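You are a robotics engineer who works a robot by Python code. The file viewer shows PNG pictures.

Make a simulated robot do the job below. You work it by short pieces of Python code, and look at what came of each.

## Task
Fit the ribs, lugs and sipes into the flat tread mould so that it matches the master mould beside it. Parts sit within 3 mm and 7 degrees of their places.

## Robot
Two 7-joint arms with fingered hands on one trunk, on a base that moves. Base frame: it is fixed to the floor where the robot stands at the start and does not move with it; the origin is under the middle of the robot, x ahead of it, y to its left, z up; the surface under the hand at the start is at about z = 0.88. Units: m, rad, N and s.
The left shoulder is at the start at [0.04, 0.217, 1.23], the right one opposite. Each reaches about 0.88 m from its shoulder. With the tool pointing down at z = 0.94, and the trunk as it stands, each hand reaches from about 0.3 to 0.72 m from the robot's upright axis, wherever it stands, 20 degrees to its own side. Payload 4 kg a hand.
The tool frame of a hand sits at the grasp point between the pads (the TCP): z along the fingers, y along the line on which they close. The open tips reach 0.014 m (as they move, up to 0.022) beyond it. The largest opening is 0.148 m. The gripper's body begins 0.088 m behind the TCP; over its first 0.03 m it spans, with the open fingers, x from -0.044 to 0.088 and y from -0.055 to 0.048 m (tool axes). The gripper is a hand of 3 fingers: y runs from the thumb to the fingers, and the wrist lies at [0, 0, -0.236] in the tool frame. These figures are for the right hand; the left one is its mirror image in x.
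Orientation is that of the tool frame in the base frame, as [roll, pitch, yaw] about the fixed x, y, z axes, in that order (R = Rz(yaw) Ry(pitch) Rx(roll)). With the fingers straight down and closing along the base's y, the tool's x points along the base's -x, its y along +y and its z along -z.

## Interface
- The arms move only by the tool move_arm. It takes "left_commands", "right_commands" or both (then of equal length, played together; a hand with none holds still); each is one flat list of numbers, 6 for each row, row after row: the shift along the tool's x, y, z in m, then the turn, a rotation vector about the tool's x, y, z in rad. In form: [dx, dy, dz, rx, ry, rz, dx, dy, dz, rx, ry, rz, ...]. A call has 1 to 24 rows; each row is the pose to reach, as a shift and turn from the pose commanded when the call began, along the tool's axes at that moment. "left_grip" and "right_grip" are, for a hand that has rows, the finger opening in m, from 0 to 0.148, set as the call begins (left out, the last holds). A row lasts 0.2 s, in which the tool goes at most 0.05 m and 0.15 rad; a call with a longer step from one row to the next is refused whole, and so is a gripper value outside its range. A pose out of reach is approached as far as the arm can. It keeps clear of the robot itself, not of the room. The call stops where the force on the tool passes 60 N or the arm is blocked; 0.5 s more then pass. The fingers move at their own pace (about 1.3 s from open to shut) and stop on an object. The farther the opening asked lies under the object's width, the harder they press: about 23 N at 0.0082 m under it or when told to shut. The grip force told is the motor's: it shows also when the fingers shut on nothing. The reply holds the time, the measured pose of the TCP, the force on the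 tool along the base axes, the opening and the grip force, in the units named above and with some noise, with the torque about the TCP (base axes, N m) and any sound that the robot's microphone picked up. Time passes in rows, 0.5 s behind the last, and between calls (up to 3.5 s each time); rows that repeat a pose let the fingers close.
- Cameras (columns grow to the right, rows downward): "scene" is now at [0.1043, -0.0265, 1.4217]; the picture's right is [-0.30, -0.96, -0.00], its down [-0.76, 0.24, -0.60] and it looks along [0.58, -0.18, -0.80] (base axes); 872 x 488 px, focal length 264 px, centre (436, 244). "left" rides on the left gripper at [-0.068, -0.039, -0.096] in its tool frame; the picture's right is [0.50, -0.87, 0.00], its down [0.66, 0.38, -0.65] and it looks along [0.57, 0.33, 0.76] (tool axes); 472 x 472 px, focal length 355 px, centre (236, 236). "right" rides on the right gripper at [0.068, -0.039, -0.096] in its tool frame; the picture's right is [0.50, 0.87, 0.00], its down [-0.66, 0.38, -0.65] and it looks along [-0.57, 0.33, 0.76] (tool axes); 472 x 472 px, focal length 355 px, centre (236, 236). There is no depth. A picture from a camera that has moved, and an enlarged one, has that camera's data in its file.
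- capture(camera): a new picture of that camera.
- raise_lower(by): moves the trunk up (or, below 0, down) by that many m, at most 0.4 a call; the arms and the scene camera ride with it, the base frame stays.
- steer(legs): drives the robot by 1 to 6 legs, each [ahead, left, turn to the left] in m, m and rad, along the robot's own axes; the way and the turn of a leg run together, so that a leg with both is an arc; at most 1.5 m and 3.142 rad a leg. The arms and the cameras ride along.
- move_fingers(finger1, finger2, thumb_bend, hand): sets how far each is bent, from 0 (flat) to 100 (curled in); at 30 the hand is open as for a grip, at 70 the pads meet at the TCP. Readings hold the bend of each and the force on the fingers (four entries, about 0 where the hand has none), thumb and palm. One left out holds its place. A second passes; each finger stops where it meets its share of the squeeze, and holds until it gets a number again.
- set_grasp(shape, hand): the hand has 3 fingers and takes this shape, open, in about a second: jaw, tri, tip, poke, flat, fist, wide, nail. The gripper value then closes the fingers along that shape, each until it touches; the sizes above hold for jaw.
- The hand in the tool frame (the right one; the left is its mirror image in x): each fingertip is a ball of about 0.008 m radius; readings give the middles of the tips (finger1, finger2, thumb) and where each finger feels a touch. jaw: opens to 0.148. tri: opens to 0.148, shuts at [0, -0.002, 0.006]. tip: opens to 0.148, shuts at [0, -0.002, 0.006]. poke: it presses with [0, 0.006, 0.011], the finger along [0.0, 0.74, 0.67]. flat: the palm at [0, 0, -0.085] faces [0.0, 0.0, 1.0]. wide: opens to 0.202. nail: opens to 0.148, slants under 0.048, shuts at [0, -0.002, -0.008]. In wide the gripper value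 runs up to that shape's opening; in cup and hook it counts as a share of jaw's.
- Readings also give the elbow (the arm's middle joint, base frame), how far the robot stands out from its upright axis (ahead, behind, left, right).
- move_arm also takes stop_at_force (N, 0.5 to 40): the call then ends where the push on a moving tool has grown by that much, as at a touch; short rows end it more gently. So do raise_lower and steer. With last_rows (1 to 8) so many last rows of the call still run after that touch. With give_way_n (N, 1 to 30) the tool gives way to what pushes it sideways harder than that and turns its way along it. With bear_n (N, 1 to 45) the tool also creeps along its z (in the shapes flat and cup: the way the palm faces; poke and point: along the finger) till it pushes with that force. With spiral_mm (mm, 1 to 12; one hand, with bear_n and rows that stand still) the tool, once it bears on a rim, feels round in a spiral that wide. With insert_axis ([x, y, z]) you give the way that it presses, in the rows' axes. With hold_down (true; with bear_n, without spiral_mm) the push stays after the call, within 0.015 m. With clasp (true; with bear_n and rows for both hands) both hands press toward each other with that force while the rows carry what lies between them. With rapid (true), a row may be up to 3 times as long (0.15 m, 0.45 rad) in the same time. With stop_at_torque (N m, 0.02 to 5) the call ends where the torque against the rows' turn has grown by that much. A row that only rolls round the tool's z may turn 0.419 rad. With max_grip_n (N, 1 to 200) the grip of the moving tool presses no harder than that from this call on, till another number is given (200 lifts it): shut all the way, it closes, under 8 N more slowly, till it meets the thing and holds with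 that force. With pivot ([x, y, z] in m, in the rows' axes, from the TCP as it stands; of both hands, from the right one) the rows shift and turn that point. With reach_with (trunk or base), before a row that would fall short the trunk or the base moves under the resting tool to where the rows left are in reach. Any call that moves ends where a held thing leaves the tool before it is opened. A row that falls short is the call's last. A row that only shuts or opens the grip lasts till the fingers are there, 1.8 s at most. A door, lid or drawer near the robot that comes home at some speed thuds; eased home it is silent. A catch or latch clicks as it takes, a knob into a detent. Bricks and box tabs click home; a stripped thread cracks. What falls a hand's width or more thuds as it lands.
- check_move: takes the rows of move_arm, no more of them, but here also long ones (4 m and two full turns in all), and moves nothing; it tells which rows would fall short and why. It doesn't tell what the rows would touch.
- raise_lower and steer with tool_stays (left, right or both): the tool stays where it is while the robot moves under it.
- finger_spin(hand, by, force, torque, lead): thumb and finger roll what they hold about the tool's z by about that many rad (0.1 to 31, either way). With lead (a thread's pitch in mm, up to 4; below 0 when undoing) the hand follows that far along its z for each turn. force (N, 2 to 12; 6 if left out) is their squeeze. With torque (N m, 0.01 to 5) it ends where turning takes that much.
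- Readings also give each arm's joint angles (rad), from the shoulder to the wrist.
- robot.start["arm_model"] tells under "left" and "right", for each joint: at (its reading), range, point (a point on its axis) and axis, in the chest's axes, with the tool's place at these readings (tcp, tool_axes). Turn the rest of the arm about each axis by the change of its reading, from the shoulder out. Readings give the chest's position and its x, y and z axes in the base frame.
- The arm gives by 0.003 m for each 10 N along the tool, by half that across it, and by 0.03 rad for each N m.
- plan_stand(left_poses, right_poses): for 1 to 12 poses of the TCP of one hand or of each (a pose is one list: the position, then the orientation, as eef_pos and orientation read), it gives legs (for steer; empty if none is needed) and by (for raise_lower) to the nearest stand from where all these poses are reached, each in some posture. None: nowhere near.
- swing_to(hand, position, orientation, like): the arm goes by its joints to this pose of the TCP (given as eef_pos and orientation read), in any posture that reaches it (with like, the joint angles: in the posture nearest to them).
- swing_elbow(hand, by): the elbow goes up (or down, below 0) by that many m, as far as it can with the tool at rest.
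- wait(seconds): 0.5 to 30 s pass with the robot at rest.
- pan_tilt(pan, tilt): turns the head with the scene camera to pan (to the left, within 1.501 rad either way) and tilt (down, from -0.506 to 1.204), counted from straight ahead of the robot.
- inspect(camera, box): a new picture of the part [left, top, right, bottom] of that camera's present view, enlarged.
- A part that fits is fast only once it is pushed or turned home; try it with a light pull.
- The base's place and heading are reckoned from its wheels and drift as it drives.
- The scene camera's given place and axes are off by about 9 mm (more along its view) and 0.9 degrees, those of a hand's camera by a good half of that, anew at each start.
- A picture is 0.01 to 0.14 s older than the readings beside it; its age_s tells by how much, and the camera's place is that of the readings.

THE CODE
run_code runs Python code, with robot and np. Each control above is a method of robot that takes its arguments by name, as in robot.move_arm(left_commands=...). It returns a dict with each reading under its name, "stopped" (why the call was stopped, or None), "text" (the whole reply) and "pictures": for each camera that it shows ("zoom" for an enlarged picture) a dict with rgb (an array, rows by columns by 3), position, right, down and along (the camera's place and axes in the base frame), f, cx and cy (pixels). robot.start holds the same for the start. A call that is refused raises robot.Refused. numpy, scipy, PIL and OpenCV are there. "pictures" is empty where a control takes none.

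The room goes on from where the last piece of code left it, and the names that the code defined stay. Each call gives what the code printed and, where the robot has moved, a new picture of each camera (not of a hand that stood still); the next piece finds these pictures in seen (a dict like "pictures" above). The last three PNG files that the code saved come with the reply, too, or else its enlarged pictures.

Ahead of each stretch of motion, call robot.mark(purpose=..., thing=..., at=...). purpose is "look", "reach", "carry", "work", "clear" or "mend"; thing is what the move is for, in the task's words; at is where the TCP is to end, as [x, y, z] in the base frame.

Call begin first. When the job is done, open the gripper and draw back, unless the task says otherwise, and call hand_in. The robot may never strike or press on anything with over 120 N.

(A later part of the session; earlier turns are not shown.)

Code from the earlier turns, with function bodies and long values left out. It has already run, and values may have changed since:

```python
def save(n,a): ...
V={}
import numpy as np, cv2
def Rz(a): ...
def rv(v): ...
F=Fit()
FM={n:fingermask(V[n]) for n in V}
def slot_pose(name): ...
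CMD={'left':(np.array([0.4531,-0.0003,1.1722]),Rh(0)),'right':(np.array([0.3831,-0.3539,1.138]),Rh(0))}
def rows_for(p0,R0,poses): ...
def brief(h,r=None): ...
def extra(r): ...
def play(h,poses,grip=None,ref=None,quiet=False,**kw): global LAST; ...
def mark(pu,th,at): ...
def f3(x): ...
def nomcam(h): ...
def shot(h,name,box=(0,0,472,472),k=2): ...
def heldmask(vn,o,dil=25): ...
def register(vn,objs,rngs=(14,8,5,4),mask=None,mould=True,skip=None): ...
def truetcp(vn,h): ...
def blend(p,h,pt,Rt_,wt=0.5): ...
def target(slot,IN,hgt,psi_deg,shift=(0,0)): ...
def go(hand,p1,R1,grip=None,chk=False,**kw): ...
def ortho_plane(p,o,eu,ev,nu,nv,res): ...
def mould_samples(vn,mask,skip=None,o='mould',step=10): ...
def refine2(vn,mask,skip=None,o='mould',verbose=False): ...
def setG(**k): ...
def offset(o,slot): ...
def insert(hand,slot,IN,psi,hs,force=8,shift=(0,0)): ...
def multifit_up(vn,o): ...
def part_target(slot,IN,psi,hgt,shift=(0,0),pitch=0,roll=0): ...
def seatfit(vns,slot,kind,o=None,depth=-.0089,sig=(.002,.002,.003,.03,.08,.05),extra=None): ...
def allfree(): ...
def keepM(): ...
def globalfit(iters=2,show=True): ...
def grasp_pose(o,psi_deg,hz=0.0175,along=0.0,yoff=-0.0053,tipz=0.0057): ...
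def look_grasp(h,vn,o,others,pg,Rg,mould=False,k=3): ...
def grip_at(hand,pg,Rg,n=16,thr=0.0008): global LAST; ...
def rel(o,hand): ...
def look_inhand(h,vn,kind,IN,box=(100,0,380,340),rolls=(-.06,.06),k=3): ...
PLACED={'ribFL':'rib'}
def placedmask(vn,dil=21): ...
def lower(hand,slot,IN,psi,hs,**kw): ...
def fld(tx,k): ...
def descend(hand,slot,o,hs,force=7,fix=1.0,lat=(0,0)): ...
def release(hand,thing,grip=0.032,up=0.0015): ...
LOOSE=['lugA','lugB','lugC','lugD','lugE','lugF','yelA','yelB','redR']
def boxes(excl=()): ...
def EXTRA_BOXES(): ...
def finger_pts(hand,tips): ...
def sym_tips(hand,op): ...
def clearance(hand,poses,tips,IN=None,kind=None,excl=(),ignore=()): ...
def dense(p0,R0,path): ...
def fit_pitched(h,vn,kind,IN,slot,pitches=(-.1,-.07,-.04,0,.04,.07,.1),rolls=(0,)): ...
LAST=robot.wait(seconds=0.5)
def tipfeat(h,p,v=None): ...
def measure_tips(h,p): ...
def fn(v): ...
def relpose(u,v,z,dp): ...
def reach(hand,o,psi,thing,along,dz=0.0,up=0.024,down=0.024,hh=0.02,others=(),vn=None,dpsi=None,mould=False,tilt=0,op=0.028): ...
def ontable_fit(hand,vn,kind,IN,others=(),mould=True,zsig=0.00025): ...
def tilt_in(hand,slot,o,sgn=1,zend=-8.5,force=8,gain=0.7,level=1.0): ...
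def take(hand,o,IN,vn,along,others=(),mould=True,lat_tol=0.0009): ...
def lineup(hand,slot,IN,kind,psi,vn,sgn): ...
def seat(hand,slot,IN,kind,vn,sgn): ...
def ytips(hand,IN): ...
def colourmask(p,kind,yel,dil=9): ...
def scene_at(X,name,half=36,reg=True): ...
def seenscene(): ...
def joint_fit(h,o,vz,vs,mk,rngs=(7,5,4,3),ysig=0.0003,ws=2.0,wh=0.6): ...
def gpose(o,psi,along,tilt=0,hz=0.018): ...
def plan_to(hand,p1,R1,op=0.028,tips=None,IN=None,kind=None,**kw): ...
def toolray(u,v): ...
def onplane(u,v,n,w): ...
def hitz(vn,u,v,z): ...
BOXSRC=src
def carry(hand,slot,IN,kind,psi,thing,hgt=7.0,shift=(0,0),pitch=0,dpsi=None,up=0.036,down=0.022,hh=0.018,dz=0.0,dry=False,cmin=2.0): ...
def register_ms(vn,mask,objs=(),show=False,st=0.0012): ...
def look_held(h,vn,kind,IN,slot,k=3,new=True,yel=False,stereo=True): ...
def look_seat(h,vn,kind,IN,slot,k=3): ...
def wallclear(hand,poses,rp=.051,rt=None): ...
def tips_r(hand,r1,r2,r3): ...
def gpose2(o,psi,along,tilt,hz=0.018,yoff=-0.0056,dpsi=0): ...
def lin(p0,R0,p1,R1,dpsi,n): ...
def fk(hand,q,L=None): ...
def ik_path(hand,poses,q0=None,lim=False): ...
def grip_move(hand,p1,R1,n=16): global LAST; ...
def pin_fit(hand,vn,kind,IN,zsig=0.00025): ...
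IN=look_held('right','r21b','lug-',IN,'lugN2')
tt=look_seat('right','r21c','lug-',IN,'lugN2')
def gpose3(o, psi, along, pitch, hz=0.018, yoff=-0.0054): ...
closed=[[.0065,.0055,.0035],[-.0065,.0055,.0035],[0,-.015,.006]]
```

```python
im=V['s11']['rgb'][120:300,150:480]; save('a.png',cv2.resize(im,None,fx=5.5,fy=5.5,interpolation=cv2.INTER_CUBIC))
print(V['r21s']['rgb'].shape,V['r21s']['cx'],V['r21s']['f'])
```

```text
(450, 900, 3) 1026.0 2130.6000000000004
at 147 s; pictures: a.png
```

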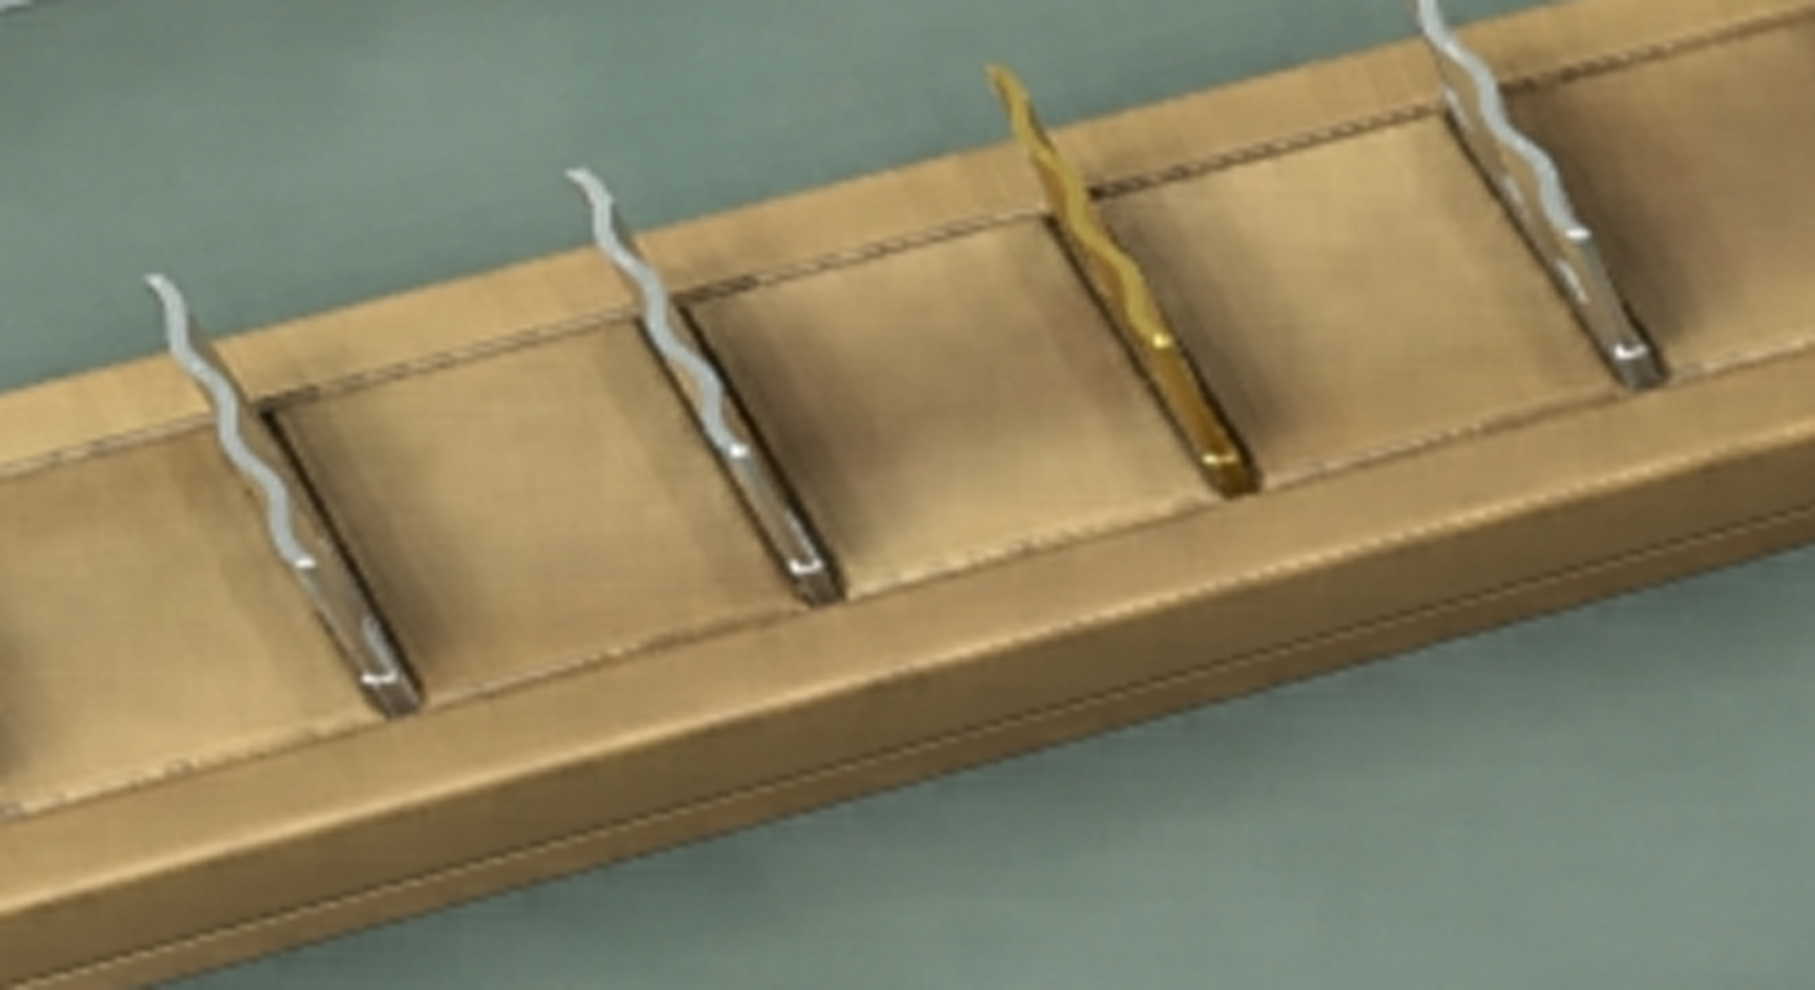

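```python
def vray(vn,u,v):
    p=V[vn];R_,t_=F.cam(p); d_=R_@np.array([(u-p['cx'])/p['f'],(v-p['cy'])/p['f'],1]); return t_,d_/np.linalg.norm(d_)
def tri2(obs):
    A=np.zeros((3,3));b=np.zeros(3);rs=[vray(*o) for o in obs]
    for t_,d_ in rs: M_=np.eye(3)-np.outer(d_,d_);A+=M_;b+=M_@t_
    X=np.linalg.solve(A,b); return X,round(max(np.linalg.norm(np.cross(X-t_,d_)) for t_,d_ in rs)*1000,2)
hs=lambda u,v:('r21s',899-((u+.5)/2-.5),449-((v+.5)/2-.5)); ss=lambda u,v:('s11',150+(u+.5)/5.5-.5,120+(v+.5)/5.5-.5)
P={'near top':([(258,181),(701,232),(1155,287),(1617,340)],[(304,564),(738,453),(1162,342),(1578,234)]),
   'far top':([(168,30),(577,76),(993,124),(1419,171)],[(153,277),(577,172),(995,67),None]),
   'near foot top':([(230,388),(661,441),(1099,495),(1546,549)],[(380,680),(805,569),(1221,461),(1631,353)]),
   'near rack level':([(226,436),(655,489),(1090,541),(1533,596)],[(400,714),(822,602),(1238,494),(1645,388)])}
TRI={}
for k,(a,b) in P.items():
    TRI[k]=[]
    for x,y in zip(a,b):
        if y: X,r=tri2([hs(*x),ss(*y)]); TRI[k].append(X); print(k,np.round(X*1000,1),r)
for i in range(3):
    d_=TRI['far top'][i]-TRI['near top'][i]; print(np.round(d_*1000,1),round(np.linalg.norm(d_)*1000,1),np.arctan2(d_[1],d_[0]))
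print(slot_pose('sipe1'),slot_pose('sipe11'))
```

```text
near top [617.3 -92.7 911.1] 0.11
near top [ 618.4 -122.7  911.2] 0.05
near top [ 620.  -152.7  911.1] 0.15
near top [ 621.3 -182.6  911.1] 0.13
far top [648.3 -82.  911.1] 0.09
far top [ 649.4 -112.   911.2] 0.08
far top [ 650.9 -142.   911. ] 0.14
near foot top [617.1 -92.7 897.2] 0.07
near foot top [ 618.4 -122.7  897.3] 0.13
near foot top [ 619.6 -152.6  897.3] 0.15
near foot top [ 621.1 -182.6  897.2] 0.1
near rack level [616.1 -92.9 894.3] 0.06
near rack level [ 617.5 -122.9  894.3] 0.16
near rack level [ 618.6 -152.8  894.4] 0.06
near rack level [ 620.  -182.6  894.3] 0.01
[31.  10.7 -0. ] 32.8 0.3334518632939775
[30.9 10.7  0. ] 32.7 0.3328940421655129
[31.  10.7 -0. ] 32.7 0.331668797584613
(array([ 0.4561, -0.0601,  0.9036]), np.float64(0.34009469647948176)) (array([ 0.466 , -0.2799,  0.9036]), np.float64(0.34009469647948176))
at 147 s; pictures: none, as the robot has not moved
```

```python
RACK={i:np.array([.6328+.00135*(i-2),-.08735-.02997*(i-2),.8861]) for i in range(1,9)}; INRACK=set(RACK); SYAW=0.337
def EXTRA_BOXES():
    B=[('rack',Rz(.045),np.array([.6362,-.1623,.8884]),np.array([.025,.127,.006]))]
    for i in INRACK: B.append(('rs%d'%i,Rz(SYAW),RACK[i]+[0,0,.0125],np.array([.0165,.0011,.0125])))
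    return B
pg,Rg=gpose3('yelA',-37,0.006,4.5,hz=.018)
kw=dict(up=0.024,down=0.010,h=0.02); ph=pg+[0,0,.022]
path=plan_to('right',ph,Rg,op=0.024,**kw); print(clearance('right',[(pg,Rg)],sym_tips('right',.024)))
D=dense(*CMD['right'],path); cl_=clearance('right',D[1:],sym_tips('right',.024),ignore=('plate',))
assert min(c[1] for c in cl_)>1 and wallclear('right',D)[0]>6
mark('reach','yellow lug',pg); go('right',ph,Rg,**kw)
shot('right','r22',k=3)
print(register('r22',['yelA','yelB'],rngs=(22,14,8,5,4),mould=False)); tt=truetcp('r22','right'); print(np.round((tt[0]-ph)*1000,1),LAST['right_joint angles'],LAST['right_elbow'])
save('a.png',F.draw('r22',['master','yelB','yelA'],sc=0.8))
```

```text
rows 13 clear [(('fingers', 'lugN2'), 2.7, 0), (('fingers', 'ribNL'), 3.2, 0), (('fingers', 'yelA'), 9.5, 51), (('fingers', 'lugF6'), 23.1, 27)] wall (10.5, 'wrist', 47, 52)
   z [np.float64(0.937), np.float64(0.952), np.float64(0.956), np.float64(0.958), np.float64(0.958), np.float64(0.958), np.float64(0.957), np.float64(0.956), np.float64(0.953), np.float64(0.95), np.float64(0.946), np.float64(0.938), np.float64(0.928)]
   every row is in reach
[(('fingers', 'yelA'), 2.1, 0), (('fingers', 'rack'), 20.6, 0), (('fingers', 'yelB'), 23.5, 0), (('fingers', 'rs8'), 26.4, 0)]
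t 150.1 right p [ 0.6501 -0.3415  0.93  ] psi -36.27 z-axis [-0.0601  0.0498] F [0.6, 0.4, -0.3] T [0.01, 0.0, 0.01] w 0.0231 g 0.0 stop None
   >> right joints allow a turn about the tool's z of: [0.873, -5.411]
   err mm [ 0.97 -0.94  1.87] mrad [ 3.4 -3.2  5.5] rows 13
(np.float64(0.59), array([-0.03,  0.63,  0.26, -0.4 ,  0.47, -0.37]), array([0.19, 0.12, 0.35, 2.68, 2.77, 2.  ]))
[ 0.6 -0.7  2.3] [1.356, 0.25, -1.335, 1.08, -2.428, 2.0, 2.34] [0.4421, -0.5319, 1.1573]
at 150 s; pictures: scene, right, a.png
```

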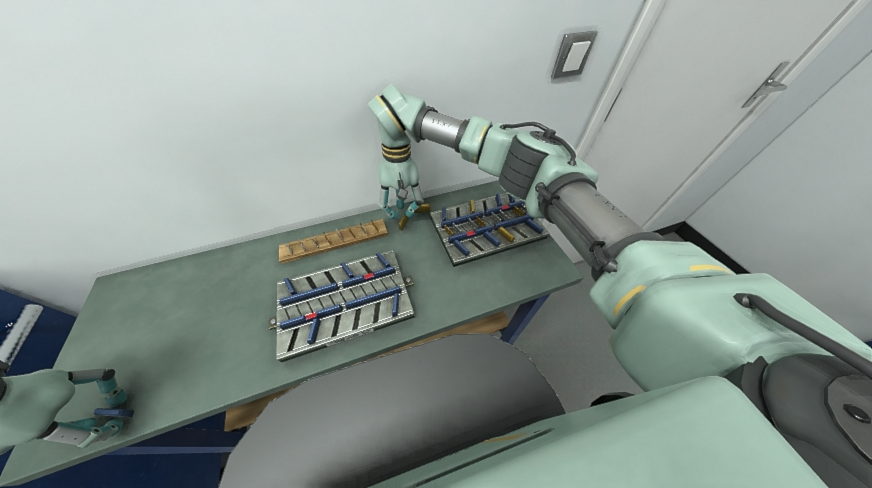

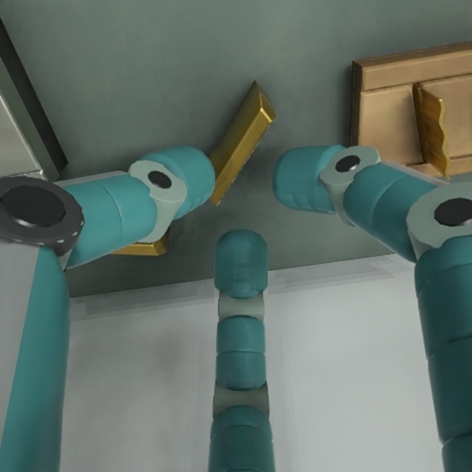

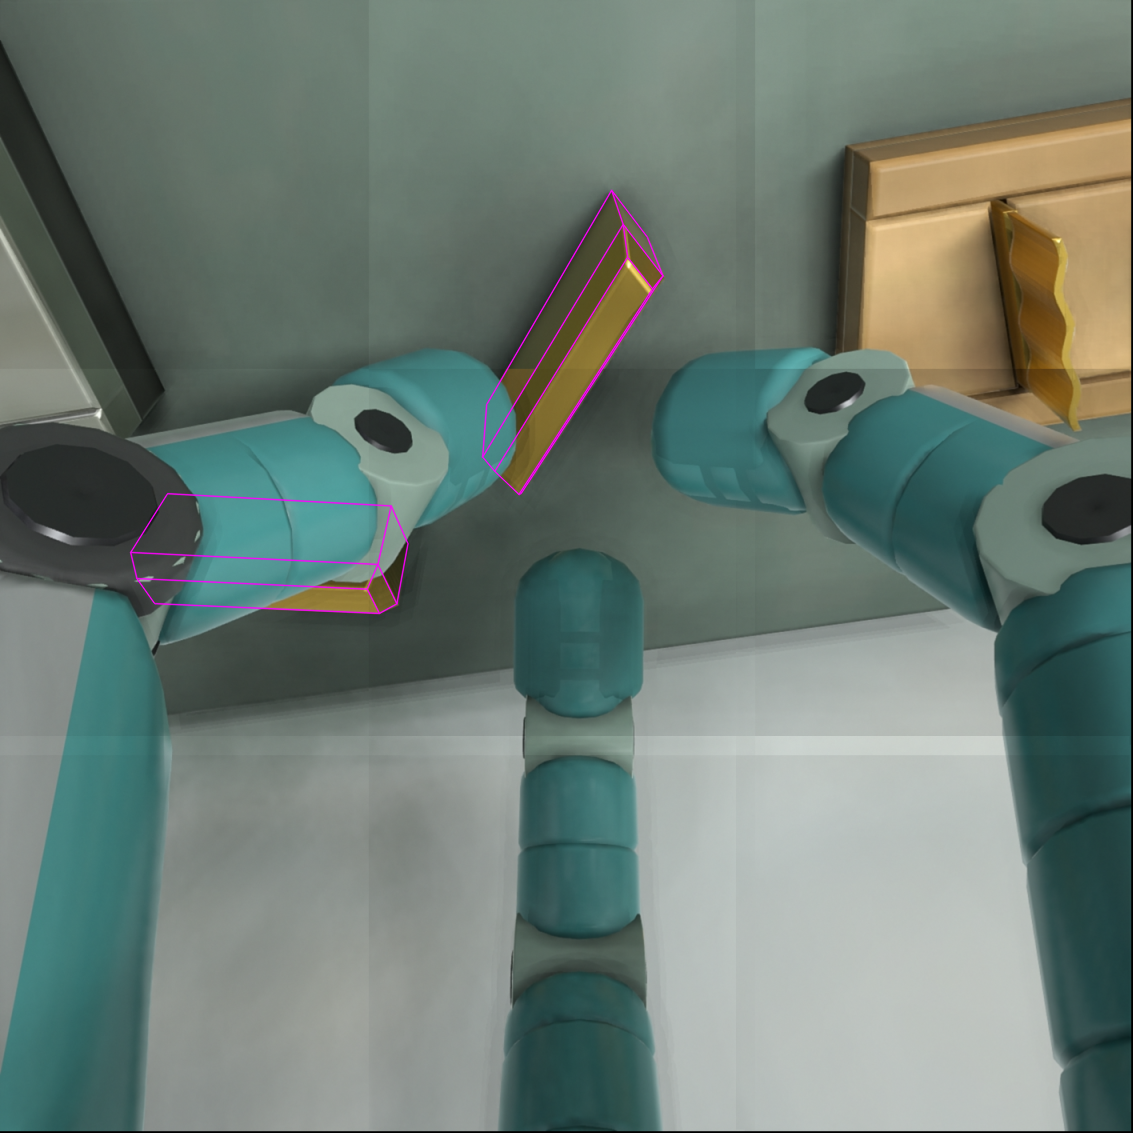

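```python
shot('right','r22s',box=(390,60,472,200),k=6)
CMD['right']=tt
poses=[(pg+[0,0,.016],Rg),(pg+[0,0,.006],Rg),(pg,Rg)]
play('right',poses,ref=CMD['right']); CMD['right']=poses[-1]
IN=look_grasp('right','r23','yelA',['yelB'],pg,Rg)
e=Rg.T@(pg-CMD['right'][0]); assert np.abs(e).max()<0.003
sh=np.array([0,e[1],e[2]]) if max(abs(e[1]),abs(e[2]))>0.0007 else np.zeros(3)
p0,R0=CMD['right']
def grip_move(hand,p1,R1,n=16,rows=4):
    global LAST
    LAST=robot.move_arm(**{hand+'_commands':rows_for(*CMD[hand],[(p1,R1)]*rows),hand+'_grip':0.0},max_grip_n=n); CMD[hand]=(p1,R1); brief(hand); print('   tips',LAST[hand+'_fingertips'],LAST[hand+'_finger forces'],LAST.get(hand+'_touch'))
grip_move('right',p0+R0@sh,R0); LOOSE.remove('yelA')
IN=ontable_fit('right','r24','lug+',(IN[0],IN[1]-sh),others=['yelB'],mould=False,zsig=0.0005)
```

```text
t 151.1 right p [ 0.6475 -0.3409  0.9045] psi -36.72 z-axis [-0.0595  0.0489] F [0.7, -1.3, 0.5] T [0.03, -0.03, 0.03] w 0.0231 g 0.0 stop None
   >> right joints allow a turn about the tool's z of: [0.873, -5.411]
   err mm [-1.63 -0.34 -1.63] mrad [ 2.  -3.4 -2.5] rows 3
reg (np.float64(0.35), array([ 1.25,  0.16,  0.39, -0.77, -1.37, -0.27])) score 0.81
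   in tool: bottom centre mm [ 3.79 -5.65 23.84] turn mrad (x,y,z) [  2.9 -76.2  -2. ]
   off target mm [0.82 0.17 0.25]
t 152.4 right p [ 0.6476 -0.341   0.9045] psi -36.77 z-axis [-0.0585  0.0469] F [-0.6, -0.1, 0.0] T [-0.01, -0.01, 0.02] w 0.014 g 16.7 stop None
   tips [[0.006, 0.0073, 0.003], [-0.0061, 0.0062, 0.0026], [0.0003, -0.0125, 0.0044]] [11.2, 11.5, 0.1, 0.0, 15.8, 0.0] [[0.0034, 0.003, 0.0045], [-0.005, 0.0036, 0.0038], [0.0004, -0.0079, 0.0054]]
   reg (np.float64(0.34), array([ 1.06,  0.21,  0.62,  0.05, -0.16,  0.03]), array([1.26, 0.51, 1.25, 2.93, 2.98, 2.97]))
part (86, np.float64(0.36)) score 0.76 centre plane picture, tips (np.float64(-3.88), np.float64(-2.88))
   in tool: bottom centre mm [ 3.45 -2.87 22.77] turn mrad (x,y,z) [ -52.4 -107.9   15.3]
at 152 s; pictures: scene, right, a.png
```

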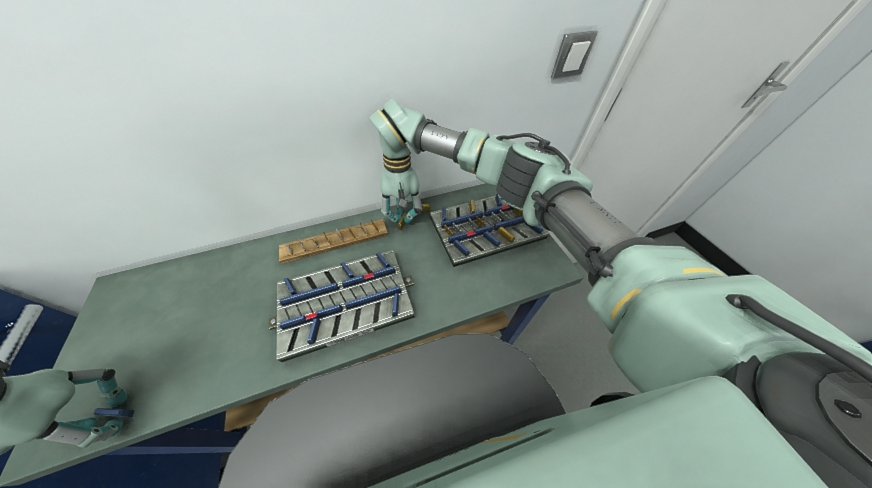

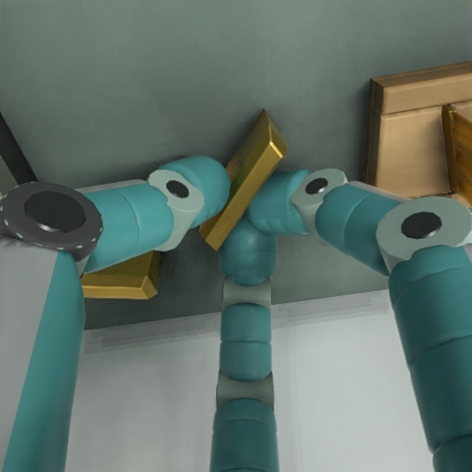

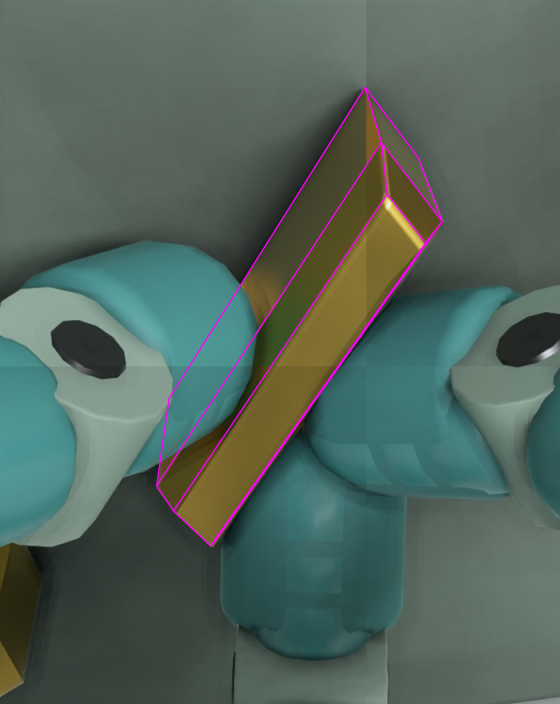

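```python
carry('right','lugF3',IN,'lug+',22,'yellow lug',hgt=7,shift=(1.0,0),pitch=0.06,up=0.042,down=0.018,hh=0.012)
print(LAST['right_joint angles'],LAST['right_elbow'],LAST['right_fingertips'])
IN=look_held('right','r25a','lug+',IN,'lugF3',yel=True)
```

```text
12 [(('part', 'ribFL'), 3.9, 45), (('part', 'plate'), 5.6, 45), (('part', 'ribFR'), 14.6, 45), (('part', 'lugF4'), 15.1, 32)] wall (11.8, 'wrist', 7, 48)
t 155.3 right p [ 0.5238 -0.1408  0.93  ] psi 22.82 z-axis [-0.1367 -0.1119] F [0.3, 0.1, -1.0] T [0.0, -0.03, -0.01] w 0.0135 g 16.2 stop None
   >> right joints allow a turn about the tool's z of: [1.571, -4.712]
   err mm [ 0.7  -0.24 -2.33] mrad [-1.2  1.4 -4.9] rows 12
[1.438, -0.194, -1.574, 1.066, -2.299, 2.063, 1.742] [0.4394, -0.3743, 1.1804] [[0.0057, 0.0043, 0.0033], [-0.0075, 0.0047, 0.003], [-0.0002, -0.0155, 0.0043]]
   as before in hand [1.96 0.06 4.76] [-4.7 60.3 -6.1]
   hand only [ 2.16 -1.53  4.48] [-24.9  42.8   7.8]
   scene pts (42, 0.38, 0.51) scene reg (100, 0.86, 0.88)
reg (133, 0.37, 0.68) [-0.06  0.17  0.51 -2.26 -3.86 -1.97] part 0.26 (0.814, (112, np.float64(0.35))) y (np.float64(-5.15), np.float64(-5.5))
   in tool: bottom centre mm [ 3.32 -4.54 22.96] turn mrad (x,y,z) [ -31.8 -125.1    2.1]
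   part in slot frame mm, mrad [ 2.09 -1.61  4.64] [-24.   43.4   9.2]
   true - cmd mm [ 0.88  0.49 -2.26] mrad [-4.7 -1.6 -6. ]
at 155 s; pictures: scene, right, a.png
```

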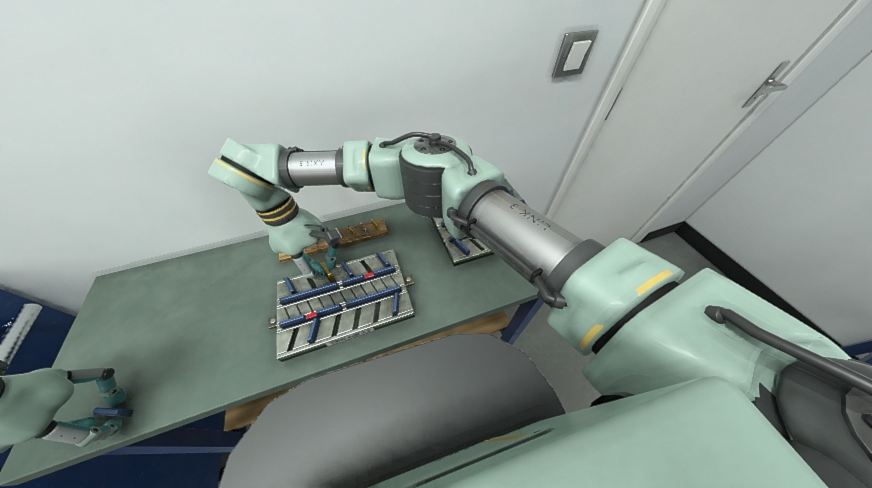

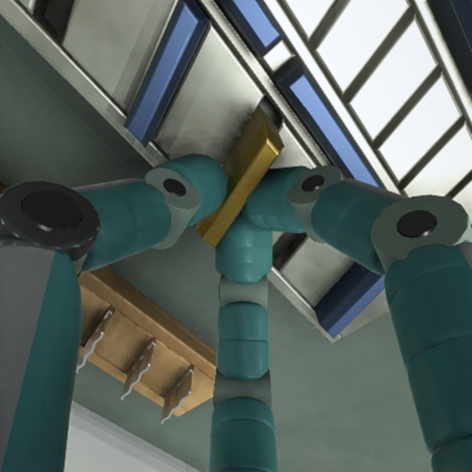

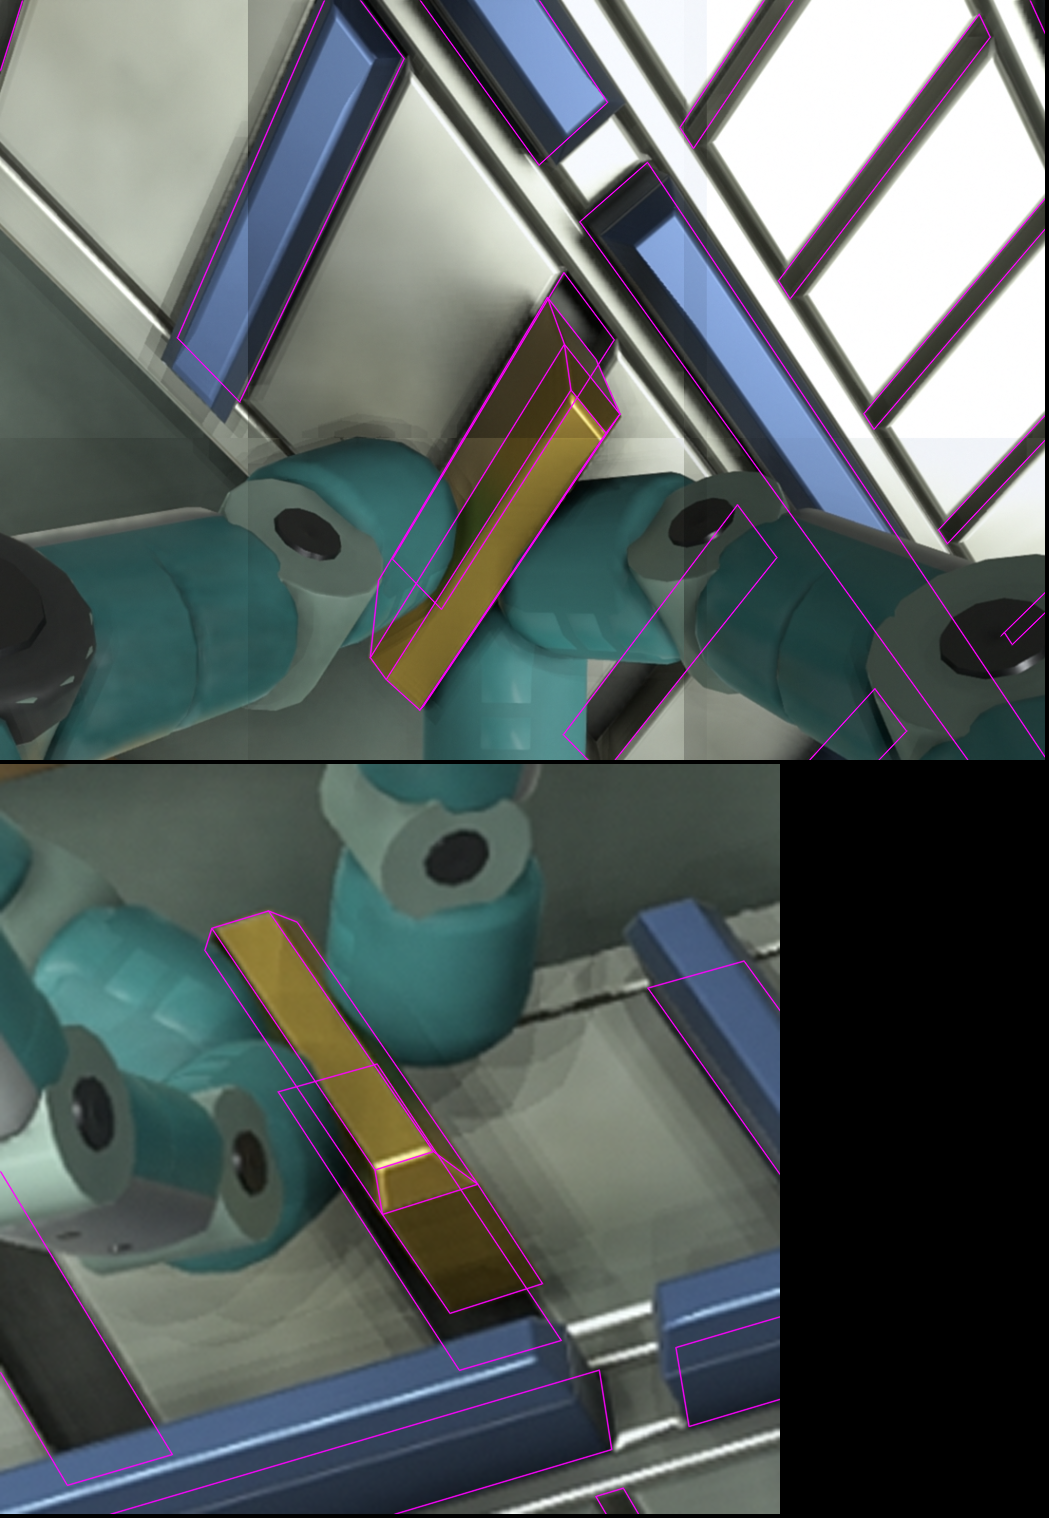

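```python
lower('right','lugF3',IN,22,[(3.8,(0.2,0),0.055),(3.0,(-0.9,0),0.055)])
IN=look_held('right','r25b','lug+',IN,'lugF3',yel=True)
```

```text
t 156.1 right p [ 0.5216 -0.1392  0.928 ] psi 22.54 z-axis [-0.1533 -0.0978] F [0.5, 0.0, -0.4] T [-0.01, 0.02, 0.01] w 0.0137 g 15.6 stop None
   >> right joints allow a turn about the tool's z of: [1.571, -4.887]
   err mm [ 0.49  0.93 -0.48] mrad [-0.6 -0.4  5.7] rows 2
   as before in hand [-0.96  0.09  4.19] [-4.4 53.1  1.6]
   hand only [-0.99 -0.21  4.17] [-30.2  59.4  -2. ]
   scene pts (45, 1.05, 1.14) scene reg (101, 0.88, 0.94)
reg (131, 0.37, 0.6) [-0.47 -0.42  1.03 -2.43 -2.79 -3.95] part 0.78 (0.845, (114, np.float64(0.56))) y (np.float64(-5.06), np.float64(-4.7))
   in tool: bottom centre mm [ 3.43 -5.1  22.97] turn mrad (x,y,z) [   1.2 -116.5   12.3]
   part in slot frame mm, mrad [-1.07 -0.47  4.23] [-38.2  61.5  -5.8]
   true - cmd mm [-0.18  0.14  1.18] mrad [-3.4 -3.4  1.7]
at 156 s; pictures: scene, right, a.png
```

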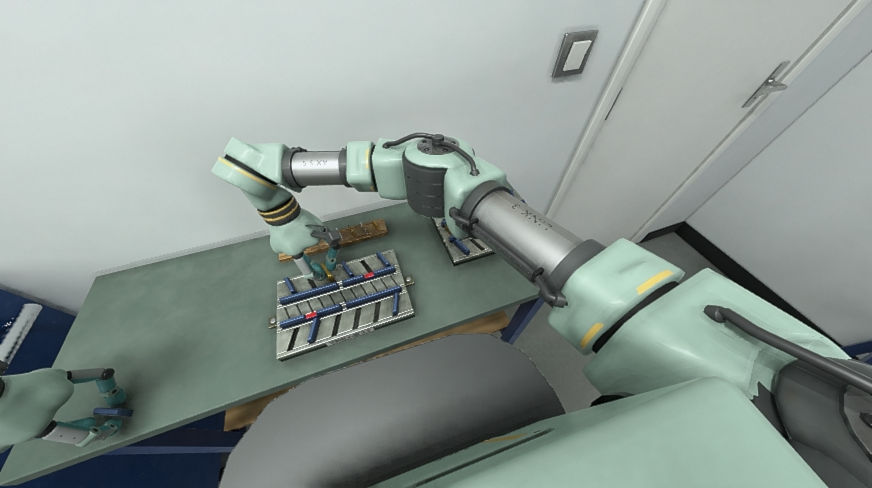

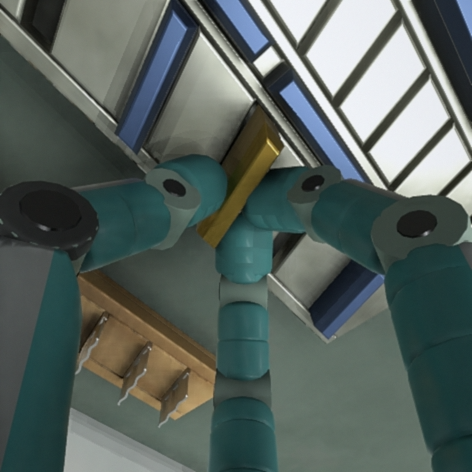

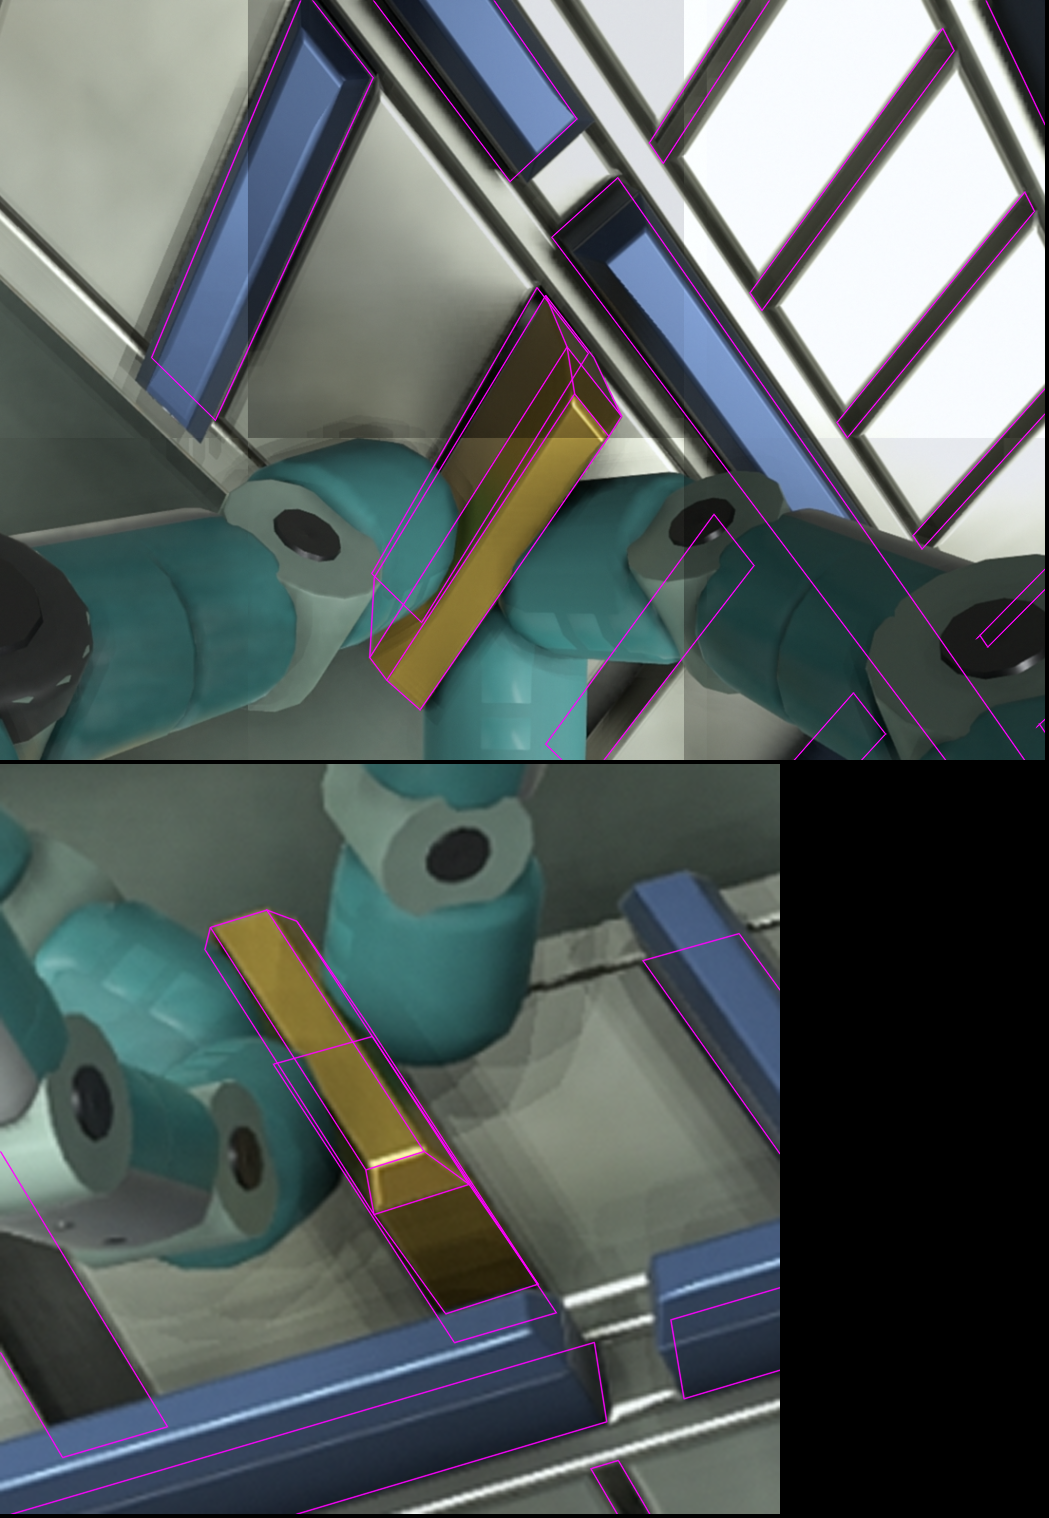

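```python
for z in(-8,-7,-6):
    pe=part_target('lugF3',IN,22,z); print(z,[(k[1],v) for k,v,n in clearance('right',[pe],LAST['right_fingertips'])[:2]],[(k[1],v) for k,v,n in clearance('right',[(pe[0]+[0,0,.002],pe[1])],sym_tips('right',.024))[:2]])
tilt_in('right','lugF3','h_r25b',1,zend=-7.0,gain=0.55)
tt=look_seat('right','r25c','lug+',IN,'lugF3'); save('a.png',F.draw('r25c',['h_r25c','mould'],[400,200,1100,900],0.9))
```

```text
-8 [('plate', 1.0), ('ribFL', 5.3)] [('ribFL', -1.6), ('plate', 0.8)]
-7 [('plate', 2.0), ('ribFL', 6.0)] [('ribFL', -0.9), ('plate', 1.8)]
-6 [('plate', 3.0), ('ribFL', 6.7)] [('ribFL', -0.3), ('plate', 2.8)]
t 158.4 right p [ 0.5213 -0.1406  0.9182] psi 22.29 z-axis [-0.0983 -0.0707] F [0.1, 0.8, -1.2] T [0.0, 0.02, -0.01] w 0.014 g 16.2 stop None
   >> right joints allow a turn about the tool's z of: [1.396, -4.887]
   err mm [ 0.72 -0.98 -0.65] mrad [6.7 4.1 1.7] rows 9
   reg (115, 0.55, 0.83) [-0.17  0.77 -0.81 -4.38 -1.79 -0.43]
   if unmoved in hand [ 0.24 -0.26 -7.56] [-34.9   2.3  -5.2]
   fitted (42, np.float64(0.29)) [ 0.19 -0.09 -7.59] [-26.6   3.2   5. ]
   true - cmd mm [ 0.29 -0.23 -0.56] mrad [2.  3.4 1.7]
at 158 s; pictures: scene, right, a.png
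```

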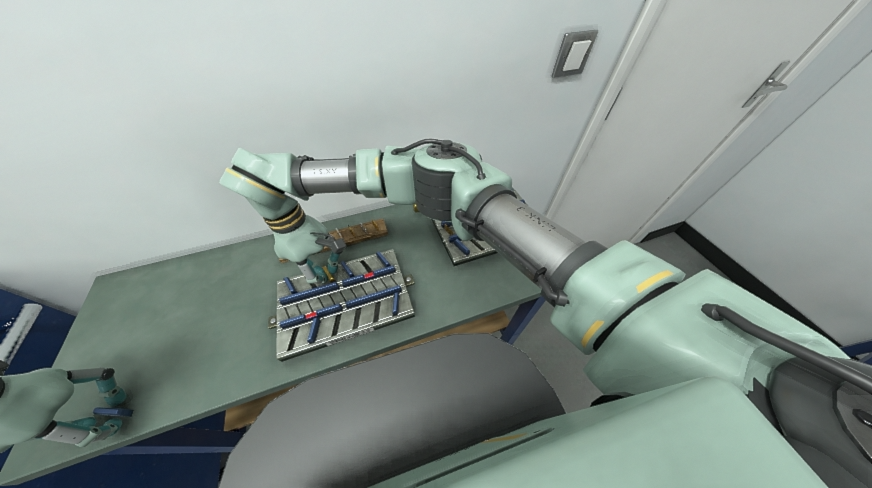

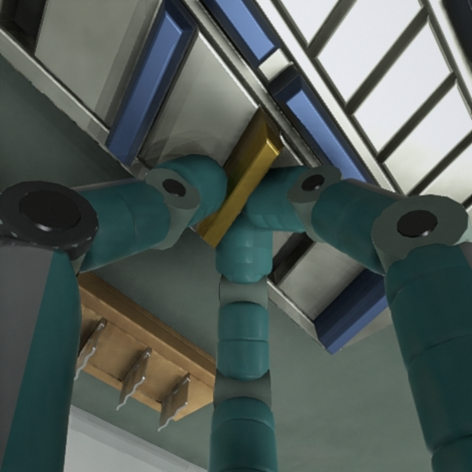

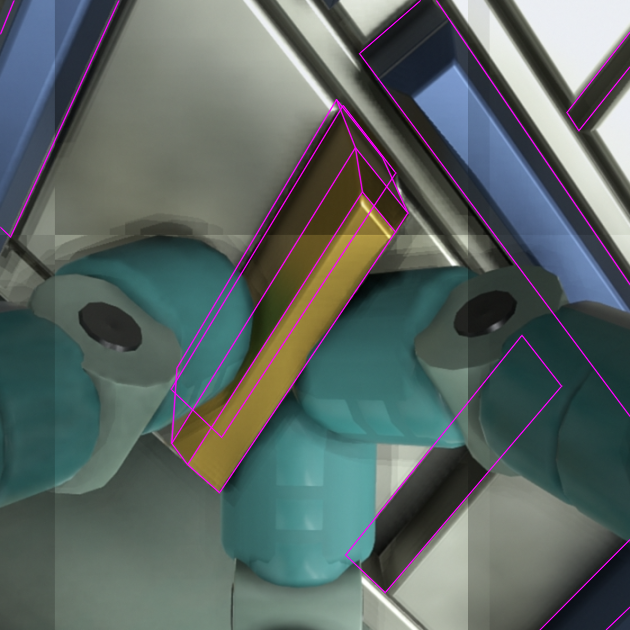

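```python
def release2(hand,thing,grip,d):
    p0,R0=CMD[hand]; mark('clear',thing,p0+[0,0,.025]); d=np.array(d); poses=[(p0+d*f,R0) for f in(0,.25,.7,1)]
    play(hand,poses,grip=grip,ref=CMD[hand],quiet=True); CMD[hand]=poses[-1]; brief(hand); extra(LAST); print('   tips',LAST[hand+'_fingertips'],LAST[hand+'_finger forces'])
CMD['right']=tt; c,a=slot_pose('lugF3'); d_=Rz(a)@[0.002,0,0.004]
print(clearance('right',[(tt[0]+d_,tt[1])],sym_tips('right',.024)))
release2('right','yellow lug',0.024,d_)
PLACED['lugF3']='lug+'
shot('right','r25d',k=3); register('r25d',[],rngs=(12,8),mask=FM['r25d']|placedmask('r25d')); print(register_ms('r25d',FM['r25d']|placedmask('r25d')))
print(seatfit(['r25d'],'lugF3','lug+')); CMD['right']=truetcp('r25d','right')
save('a.png',F.draw('r25d',['in_lugF3','mould'],[400,200,1100,900],0.9))
for ps,pp_,al in((79,163,.002),(79,-17,-.006)):
  for tl in(2,3,4):
    pg,Rg=gpose2('yelB',ps,al,tl,hz=.018,yoff=-.0054); Ro,to=F.pose('yelB'); INp=(Rg.T@Ro,Rg.T@(to-pg)); pe=part_target('lugN4',INp,pp_,-7)
    print(ps,pp_,al,tl,wallclear('right',[(pg,Rg)])[:2],[(k[1],v) for k,v,n in clearance('right',[(pg,Rg)],sym_tips('right',.024))[:3]],'|',[(k[1],v) for k,v,n in clearance('right',[pe],closed)[:2]],[(k[1],v) for k,v,n in clearance('right',[(pe[0]+[0,0,.002],pe[1])],sym_tips('right',.024))[:2]])
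```

```text
[(('fingers', 'ribFL'), 1.1, 0), (('fingers', 'plate'), 2.6, 0), (('fingers', 'lugF4'), 8.0, 0), (('fingers', 'ribFR'), 30.1, 0)]
t 160.2 right p [ 0.523  -0.1394  0.9232] psi 22.29 z-axis [-0.101  -0.0719] F [1.2, -0.2, -0.1] T [-0.01, -0.01, 0.01] w 0.0239 g 0.1 stop None
   >> right joints allow a turn about the tool's z of: [1.396, -4.887]
   tips [[0.0172, 0.01, 0.0053], [-0.0165, 0.01, 0.0061], [0.0004, -0.0208, 0.0062]] [0.0, 0.0, 0.0, 0.0, 0.0, 0.0]
((106, 0.51, 0.67), array([-0.22,  0.6 , -0.66, -3.88, -2.39, -0.82]))
(np.float64(0.24), array([-0.03, -0.6 , -8.85]), array([-28.4,   2.1,   1.2]), array([0.37, 0.63, 0.6 ]))
79 163 0.002 2 (6.5, 'thumb') [('masterparts', -3.4), ('master', -2.0), ('yelB', 2.1)] | [('plate', 3.0), ('ribNR', 9.6)] [('ribNR', 4.1), ('plate', 4.3)]
79 163 0.002 3 (7.4, 'thumb') [('masterparts', -3.6), ('master', -2.4), ('yelB', 2.1)] | [('plate', 3.2), ('ribNR', 9.3)] [('ribNR', 3.8), ('plate', 4.0)]
79 163 0.002 4 (8.2, 'thumb') [('masterparts', -3.9), ('master', -2.7), ('yelB', 2.1)] | [('plate', 3.4), ('ribNR', 9.1)] [('ribNR', 3.5), ('plate', 3.7)]
79 -17 -0.006 2 (8.4, 'thumb') [('masterparts', -5.3), ('master', -3.4), ('yelB', 2.1)] | [('plate', 3.0), ('ribNR', 3.4)] [('ribNR', -2.7), ('plate', 4.3)]
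79 -17 -0.006 3 (9.3, 'thumb') [('masterparts', -5.5), ('master', -3.8), ('yelB', 2.1)] | [('ribNR', 3.2), ('plate', 3.2)] [('ribNR', -2.9), ('plate', 4.0)]
79 -17 -0.006 4 (10.1, 'thumb') [('masterparts', -5.8), ('master', -4.2), ('yelB', 2.1)] | [('ribNR', 2.9), ('plate', 3.4)] [('ribNR', -3.1), ('plate', 3.7)]
at 160 s; pictures: scene, right, a.png
```

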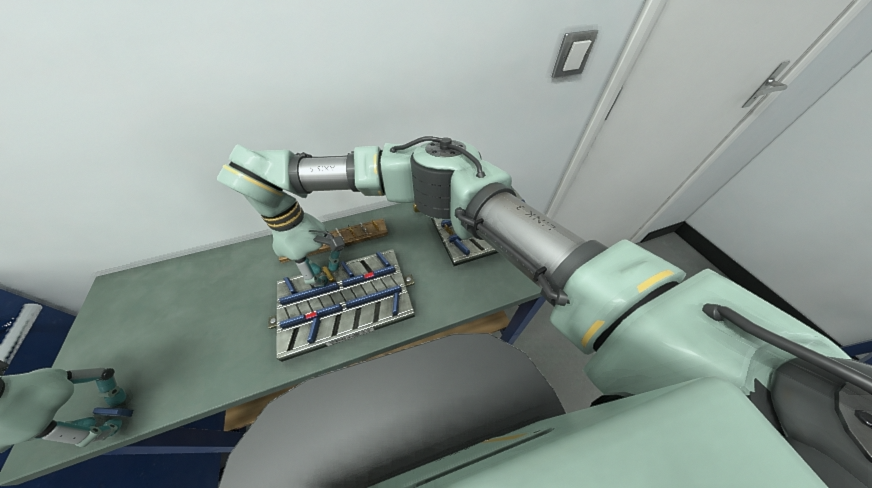

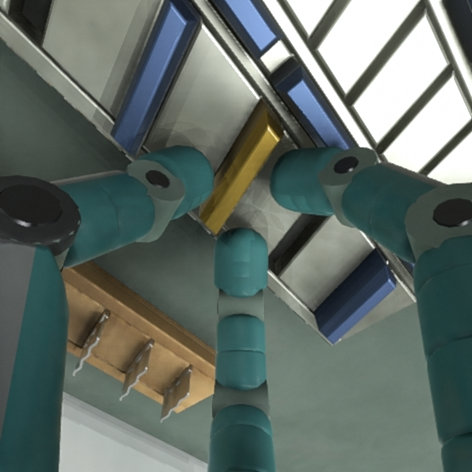

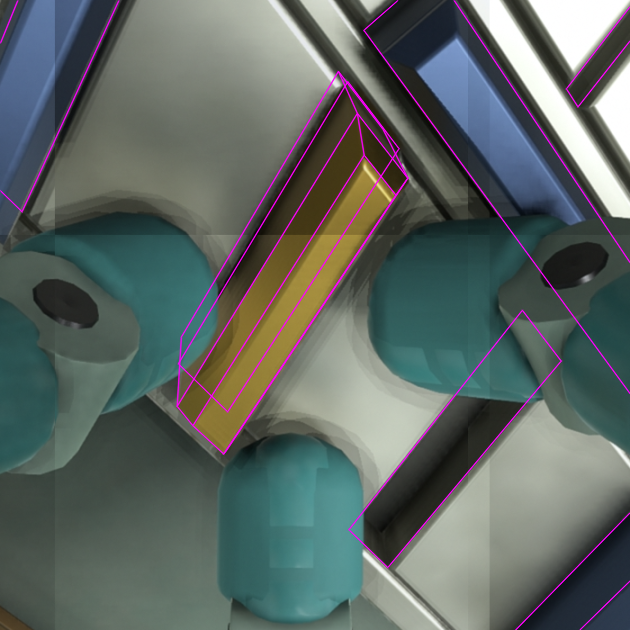

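```python
old="B.append(('masterparts',Rm,tm+[0,0,.008],np.array([.078,.122,.008])))"
new="""B.append(('masterparts',Rm,tm+[0,0,.008],np.array([.032,.122,.008])))
    for sl in('lugF1','lugF3','lugF4','lugF6','lugN1','lugN2','lugN4','lugN6'):
        c,a=slot_pose(sl);Q=Rm@Ro.T;B.append(('masterlug',Q@Rz(a),tm+Q@(c-to)+[0,0,.008],np.array([.0234,.0045,.008])))"""
assert old in BOXSRC; BOXSRC=BOXSRC.replace(old,new); exec(BOXSRC)
for al in(.002,.004,.006,.008):
  for tl in(-1,0,2):
    pg,Rg=gpose2('yelB',79,al,tl,hz=.0185,yoff=-.0054); Ro,to=F.pose('yelB'); INp=(Rg.T@Ro,Rg.T@(to-pg)); pe=part_target('lugN4',INp,163,-7)
    print(al,tl,wallclear('right',[(pg,Rg)])[:2],[(k[1],v) for k,v,n in clearance('right',[(pg,Rg)],sym_tips('right',.024))[:3]],'|',[(k[1],v) for k,v,n in clearance('right',[(pe[0]+[0,0,.002],pe[1])],sym_tips('right',.024))[:2]])
for al in(-.002,0.002):
  for tl in(3,5,7):
    pg,Rg=gpose2('yelB',259,al,tl,hz=.0185,yoff=-.0054)
    print('259',al,tl,wallclear('right',[(pg,Rg)])[:2],[(k[1],v) for k,v,n in clearance('right',[(pg,Rg)],sym_tips('right',.024))[:3]])
```

```text
0.002 -1 (2.6, 'wrist') [('master', -0.5), ('yelB', 2.1), ('masterlug', 14.2)] | [('plate', 5.0), ('ribNR', 5.3)]
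0.002 0 (4.8, 'thumb') [('master', -0.9), ('yelB', 2.1), ('masterlug', 14.1)] | [('ribNR', 5.0), ('plate', 5.2)]
0.002 2 (6.5, 'thumb') [('master', -1.7), ('yelB', 2.1), ('masterlug', 14.0)] | [('ribNR', 4.4), ('plate', 4.8)]
0.004 -1 (2.2, 'wrist') [('master', -0.1), ('yelB', 2.1), ('masterlug', 16.2)] | [('plate', 5.0), ('ribNR', 6.8)]
0.004 0 (4.3, 'thumb') [('master', -0.6), ('yelB', 2.1), ('masterlug', 16.1)] | [('plate', 5.2), ('ribNR', 6.5)]
0.004 2 (6.0, 'thumb') [('master', -1.3), ('yelB', 2.1), ('masterlug', 15.9)] | [('plate', 4.8), ('ribNR', 5.9)]
0.006 -1 (1.7, 'wrist') [('master', 0.2), ('yelB', 2.1), ('masterlug', 18.2)] | [('plate', 5.0), ('ribNR', 8.2)]
0.006 0 (3.9, 'thumb') [('master', -0.2), ('yelB', 2.1), ('masterlug', 18.1)] | [('plate', 5.2), ('ribNR', 8.0)]
0.006 2 (5.5, 'thumb') [('master', -1.0), ('yelB', 2.1), ('masterlug', 17.9)] | [('plate', 4.8), ('ribNR', 7.4)]
0.008 -1 (1.2, 'wrist') [('master', 0.6), ('yelB', 2.1), ('masterlug', 20.2)] | [('plate', 5.0), ('ribNR', 9.7)]
0.008 0 (3.4, 'thumb') [('master', 0.2), ('yelB', 2.1), ('masterlug', 20.1)] | [('plate', 5.2), ('ribNR', 9.4)]
0.008 2 (5.1, 'thumb') [('master', -0.6), ('yelB', 2.1), ('masterlug', 19.9)] | [('plate', 4.8), ('ribNR', 8.8)]
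259 -0.002 3 (9.0, 'wrist') [('yelB', 2.1), ('master', 13.2), ('masterlug', 41.5)]
259 -0.002 5 (12.9, 'f1') [('yelB', 2.0), ('master', 12.8), ('masterlug', 41.0)]
259 -0.002 7 (14.7, 'f1') [('yelB', 2.0), ('master', 12.5), ('masterlug', 40.3)]
259 0.002 3 (10.0, 'wrist') [('yelB', 2.1), ('master', 9.5), ('masterlug', 39.8)]
259 0.002 5 (13.9, 'f1') [('yelB', 2.0), ('master', 9.2), ('masterlug', 39.2)]
259 0.002 7 (15.7, 'f1') [('yelB', 2.0), ('master', 8.8), ('masterlug', 38.6)]
at 160 s; pictures: none, as the robot has not moved
```

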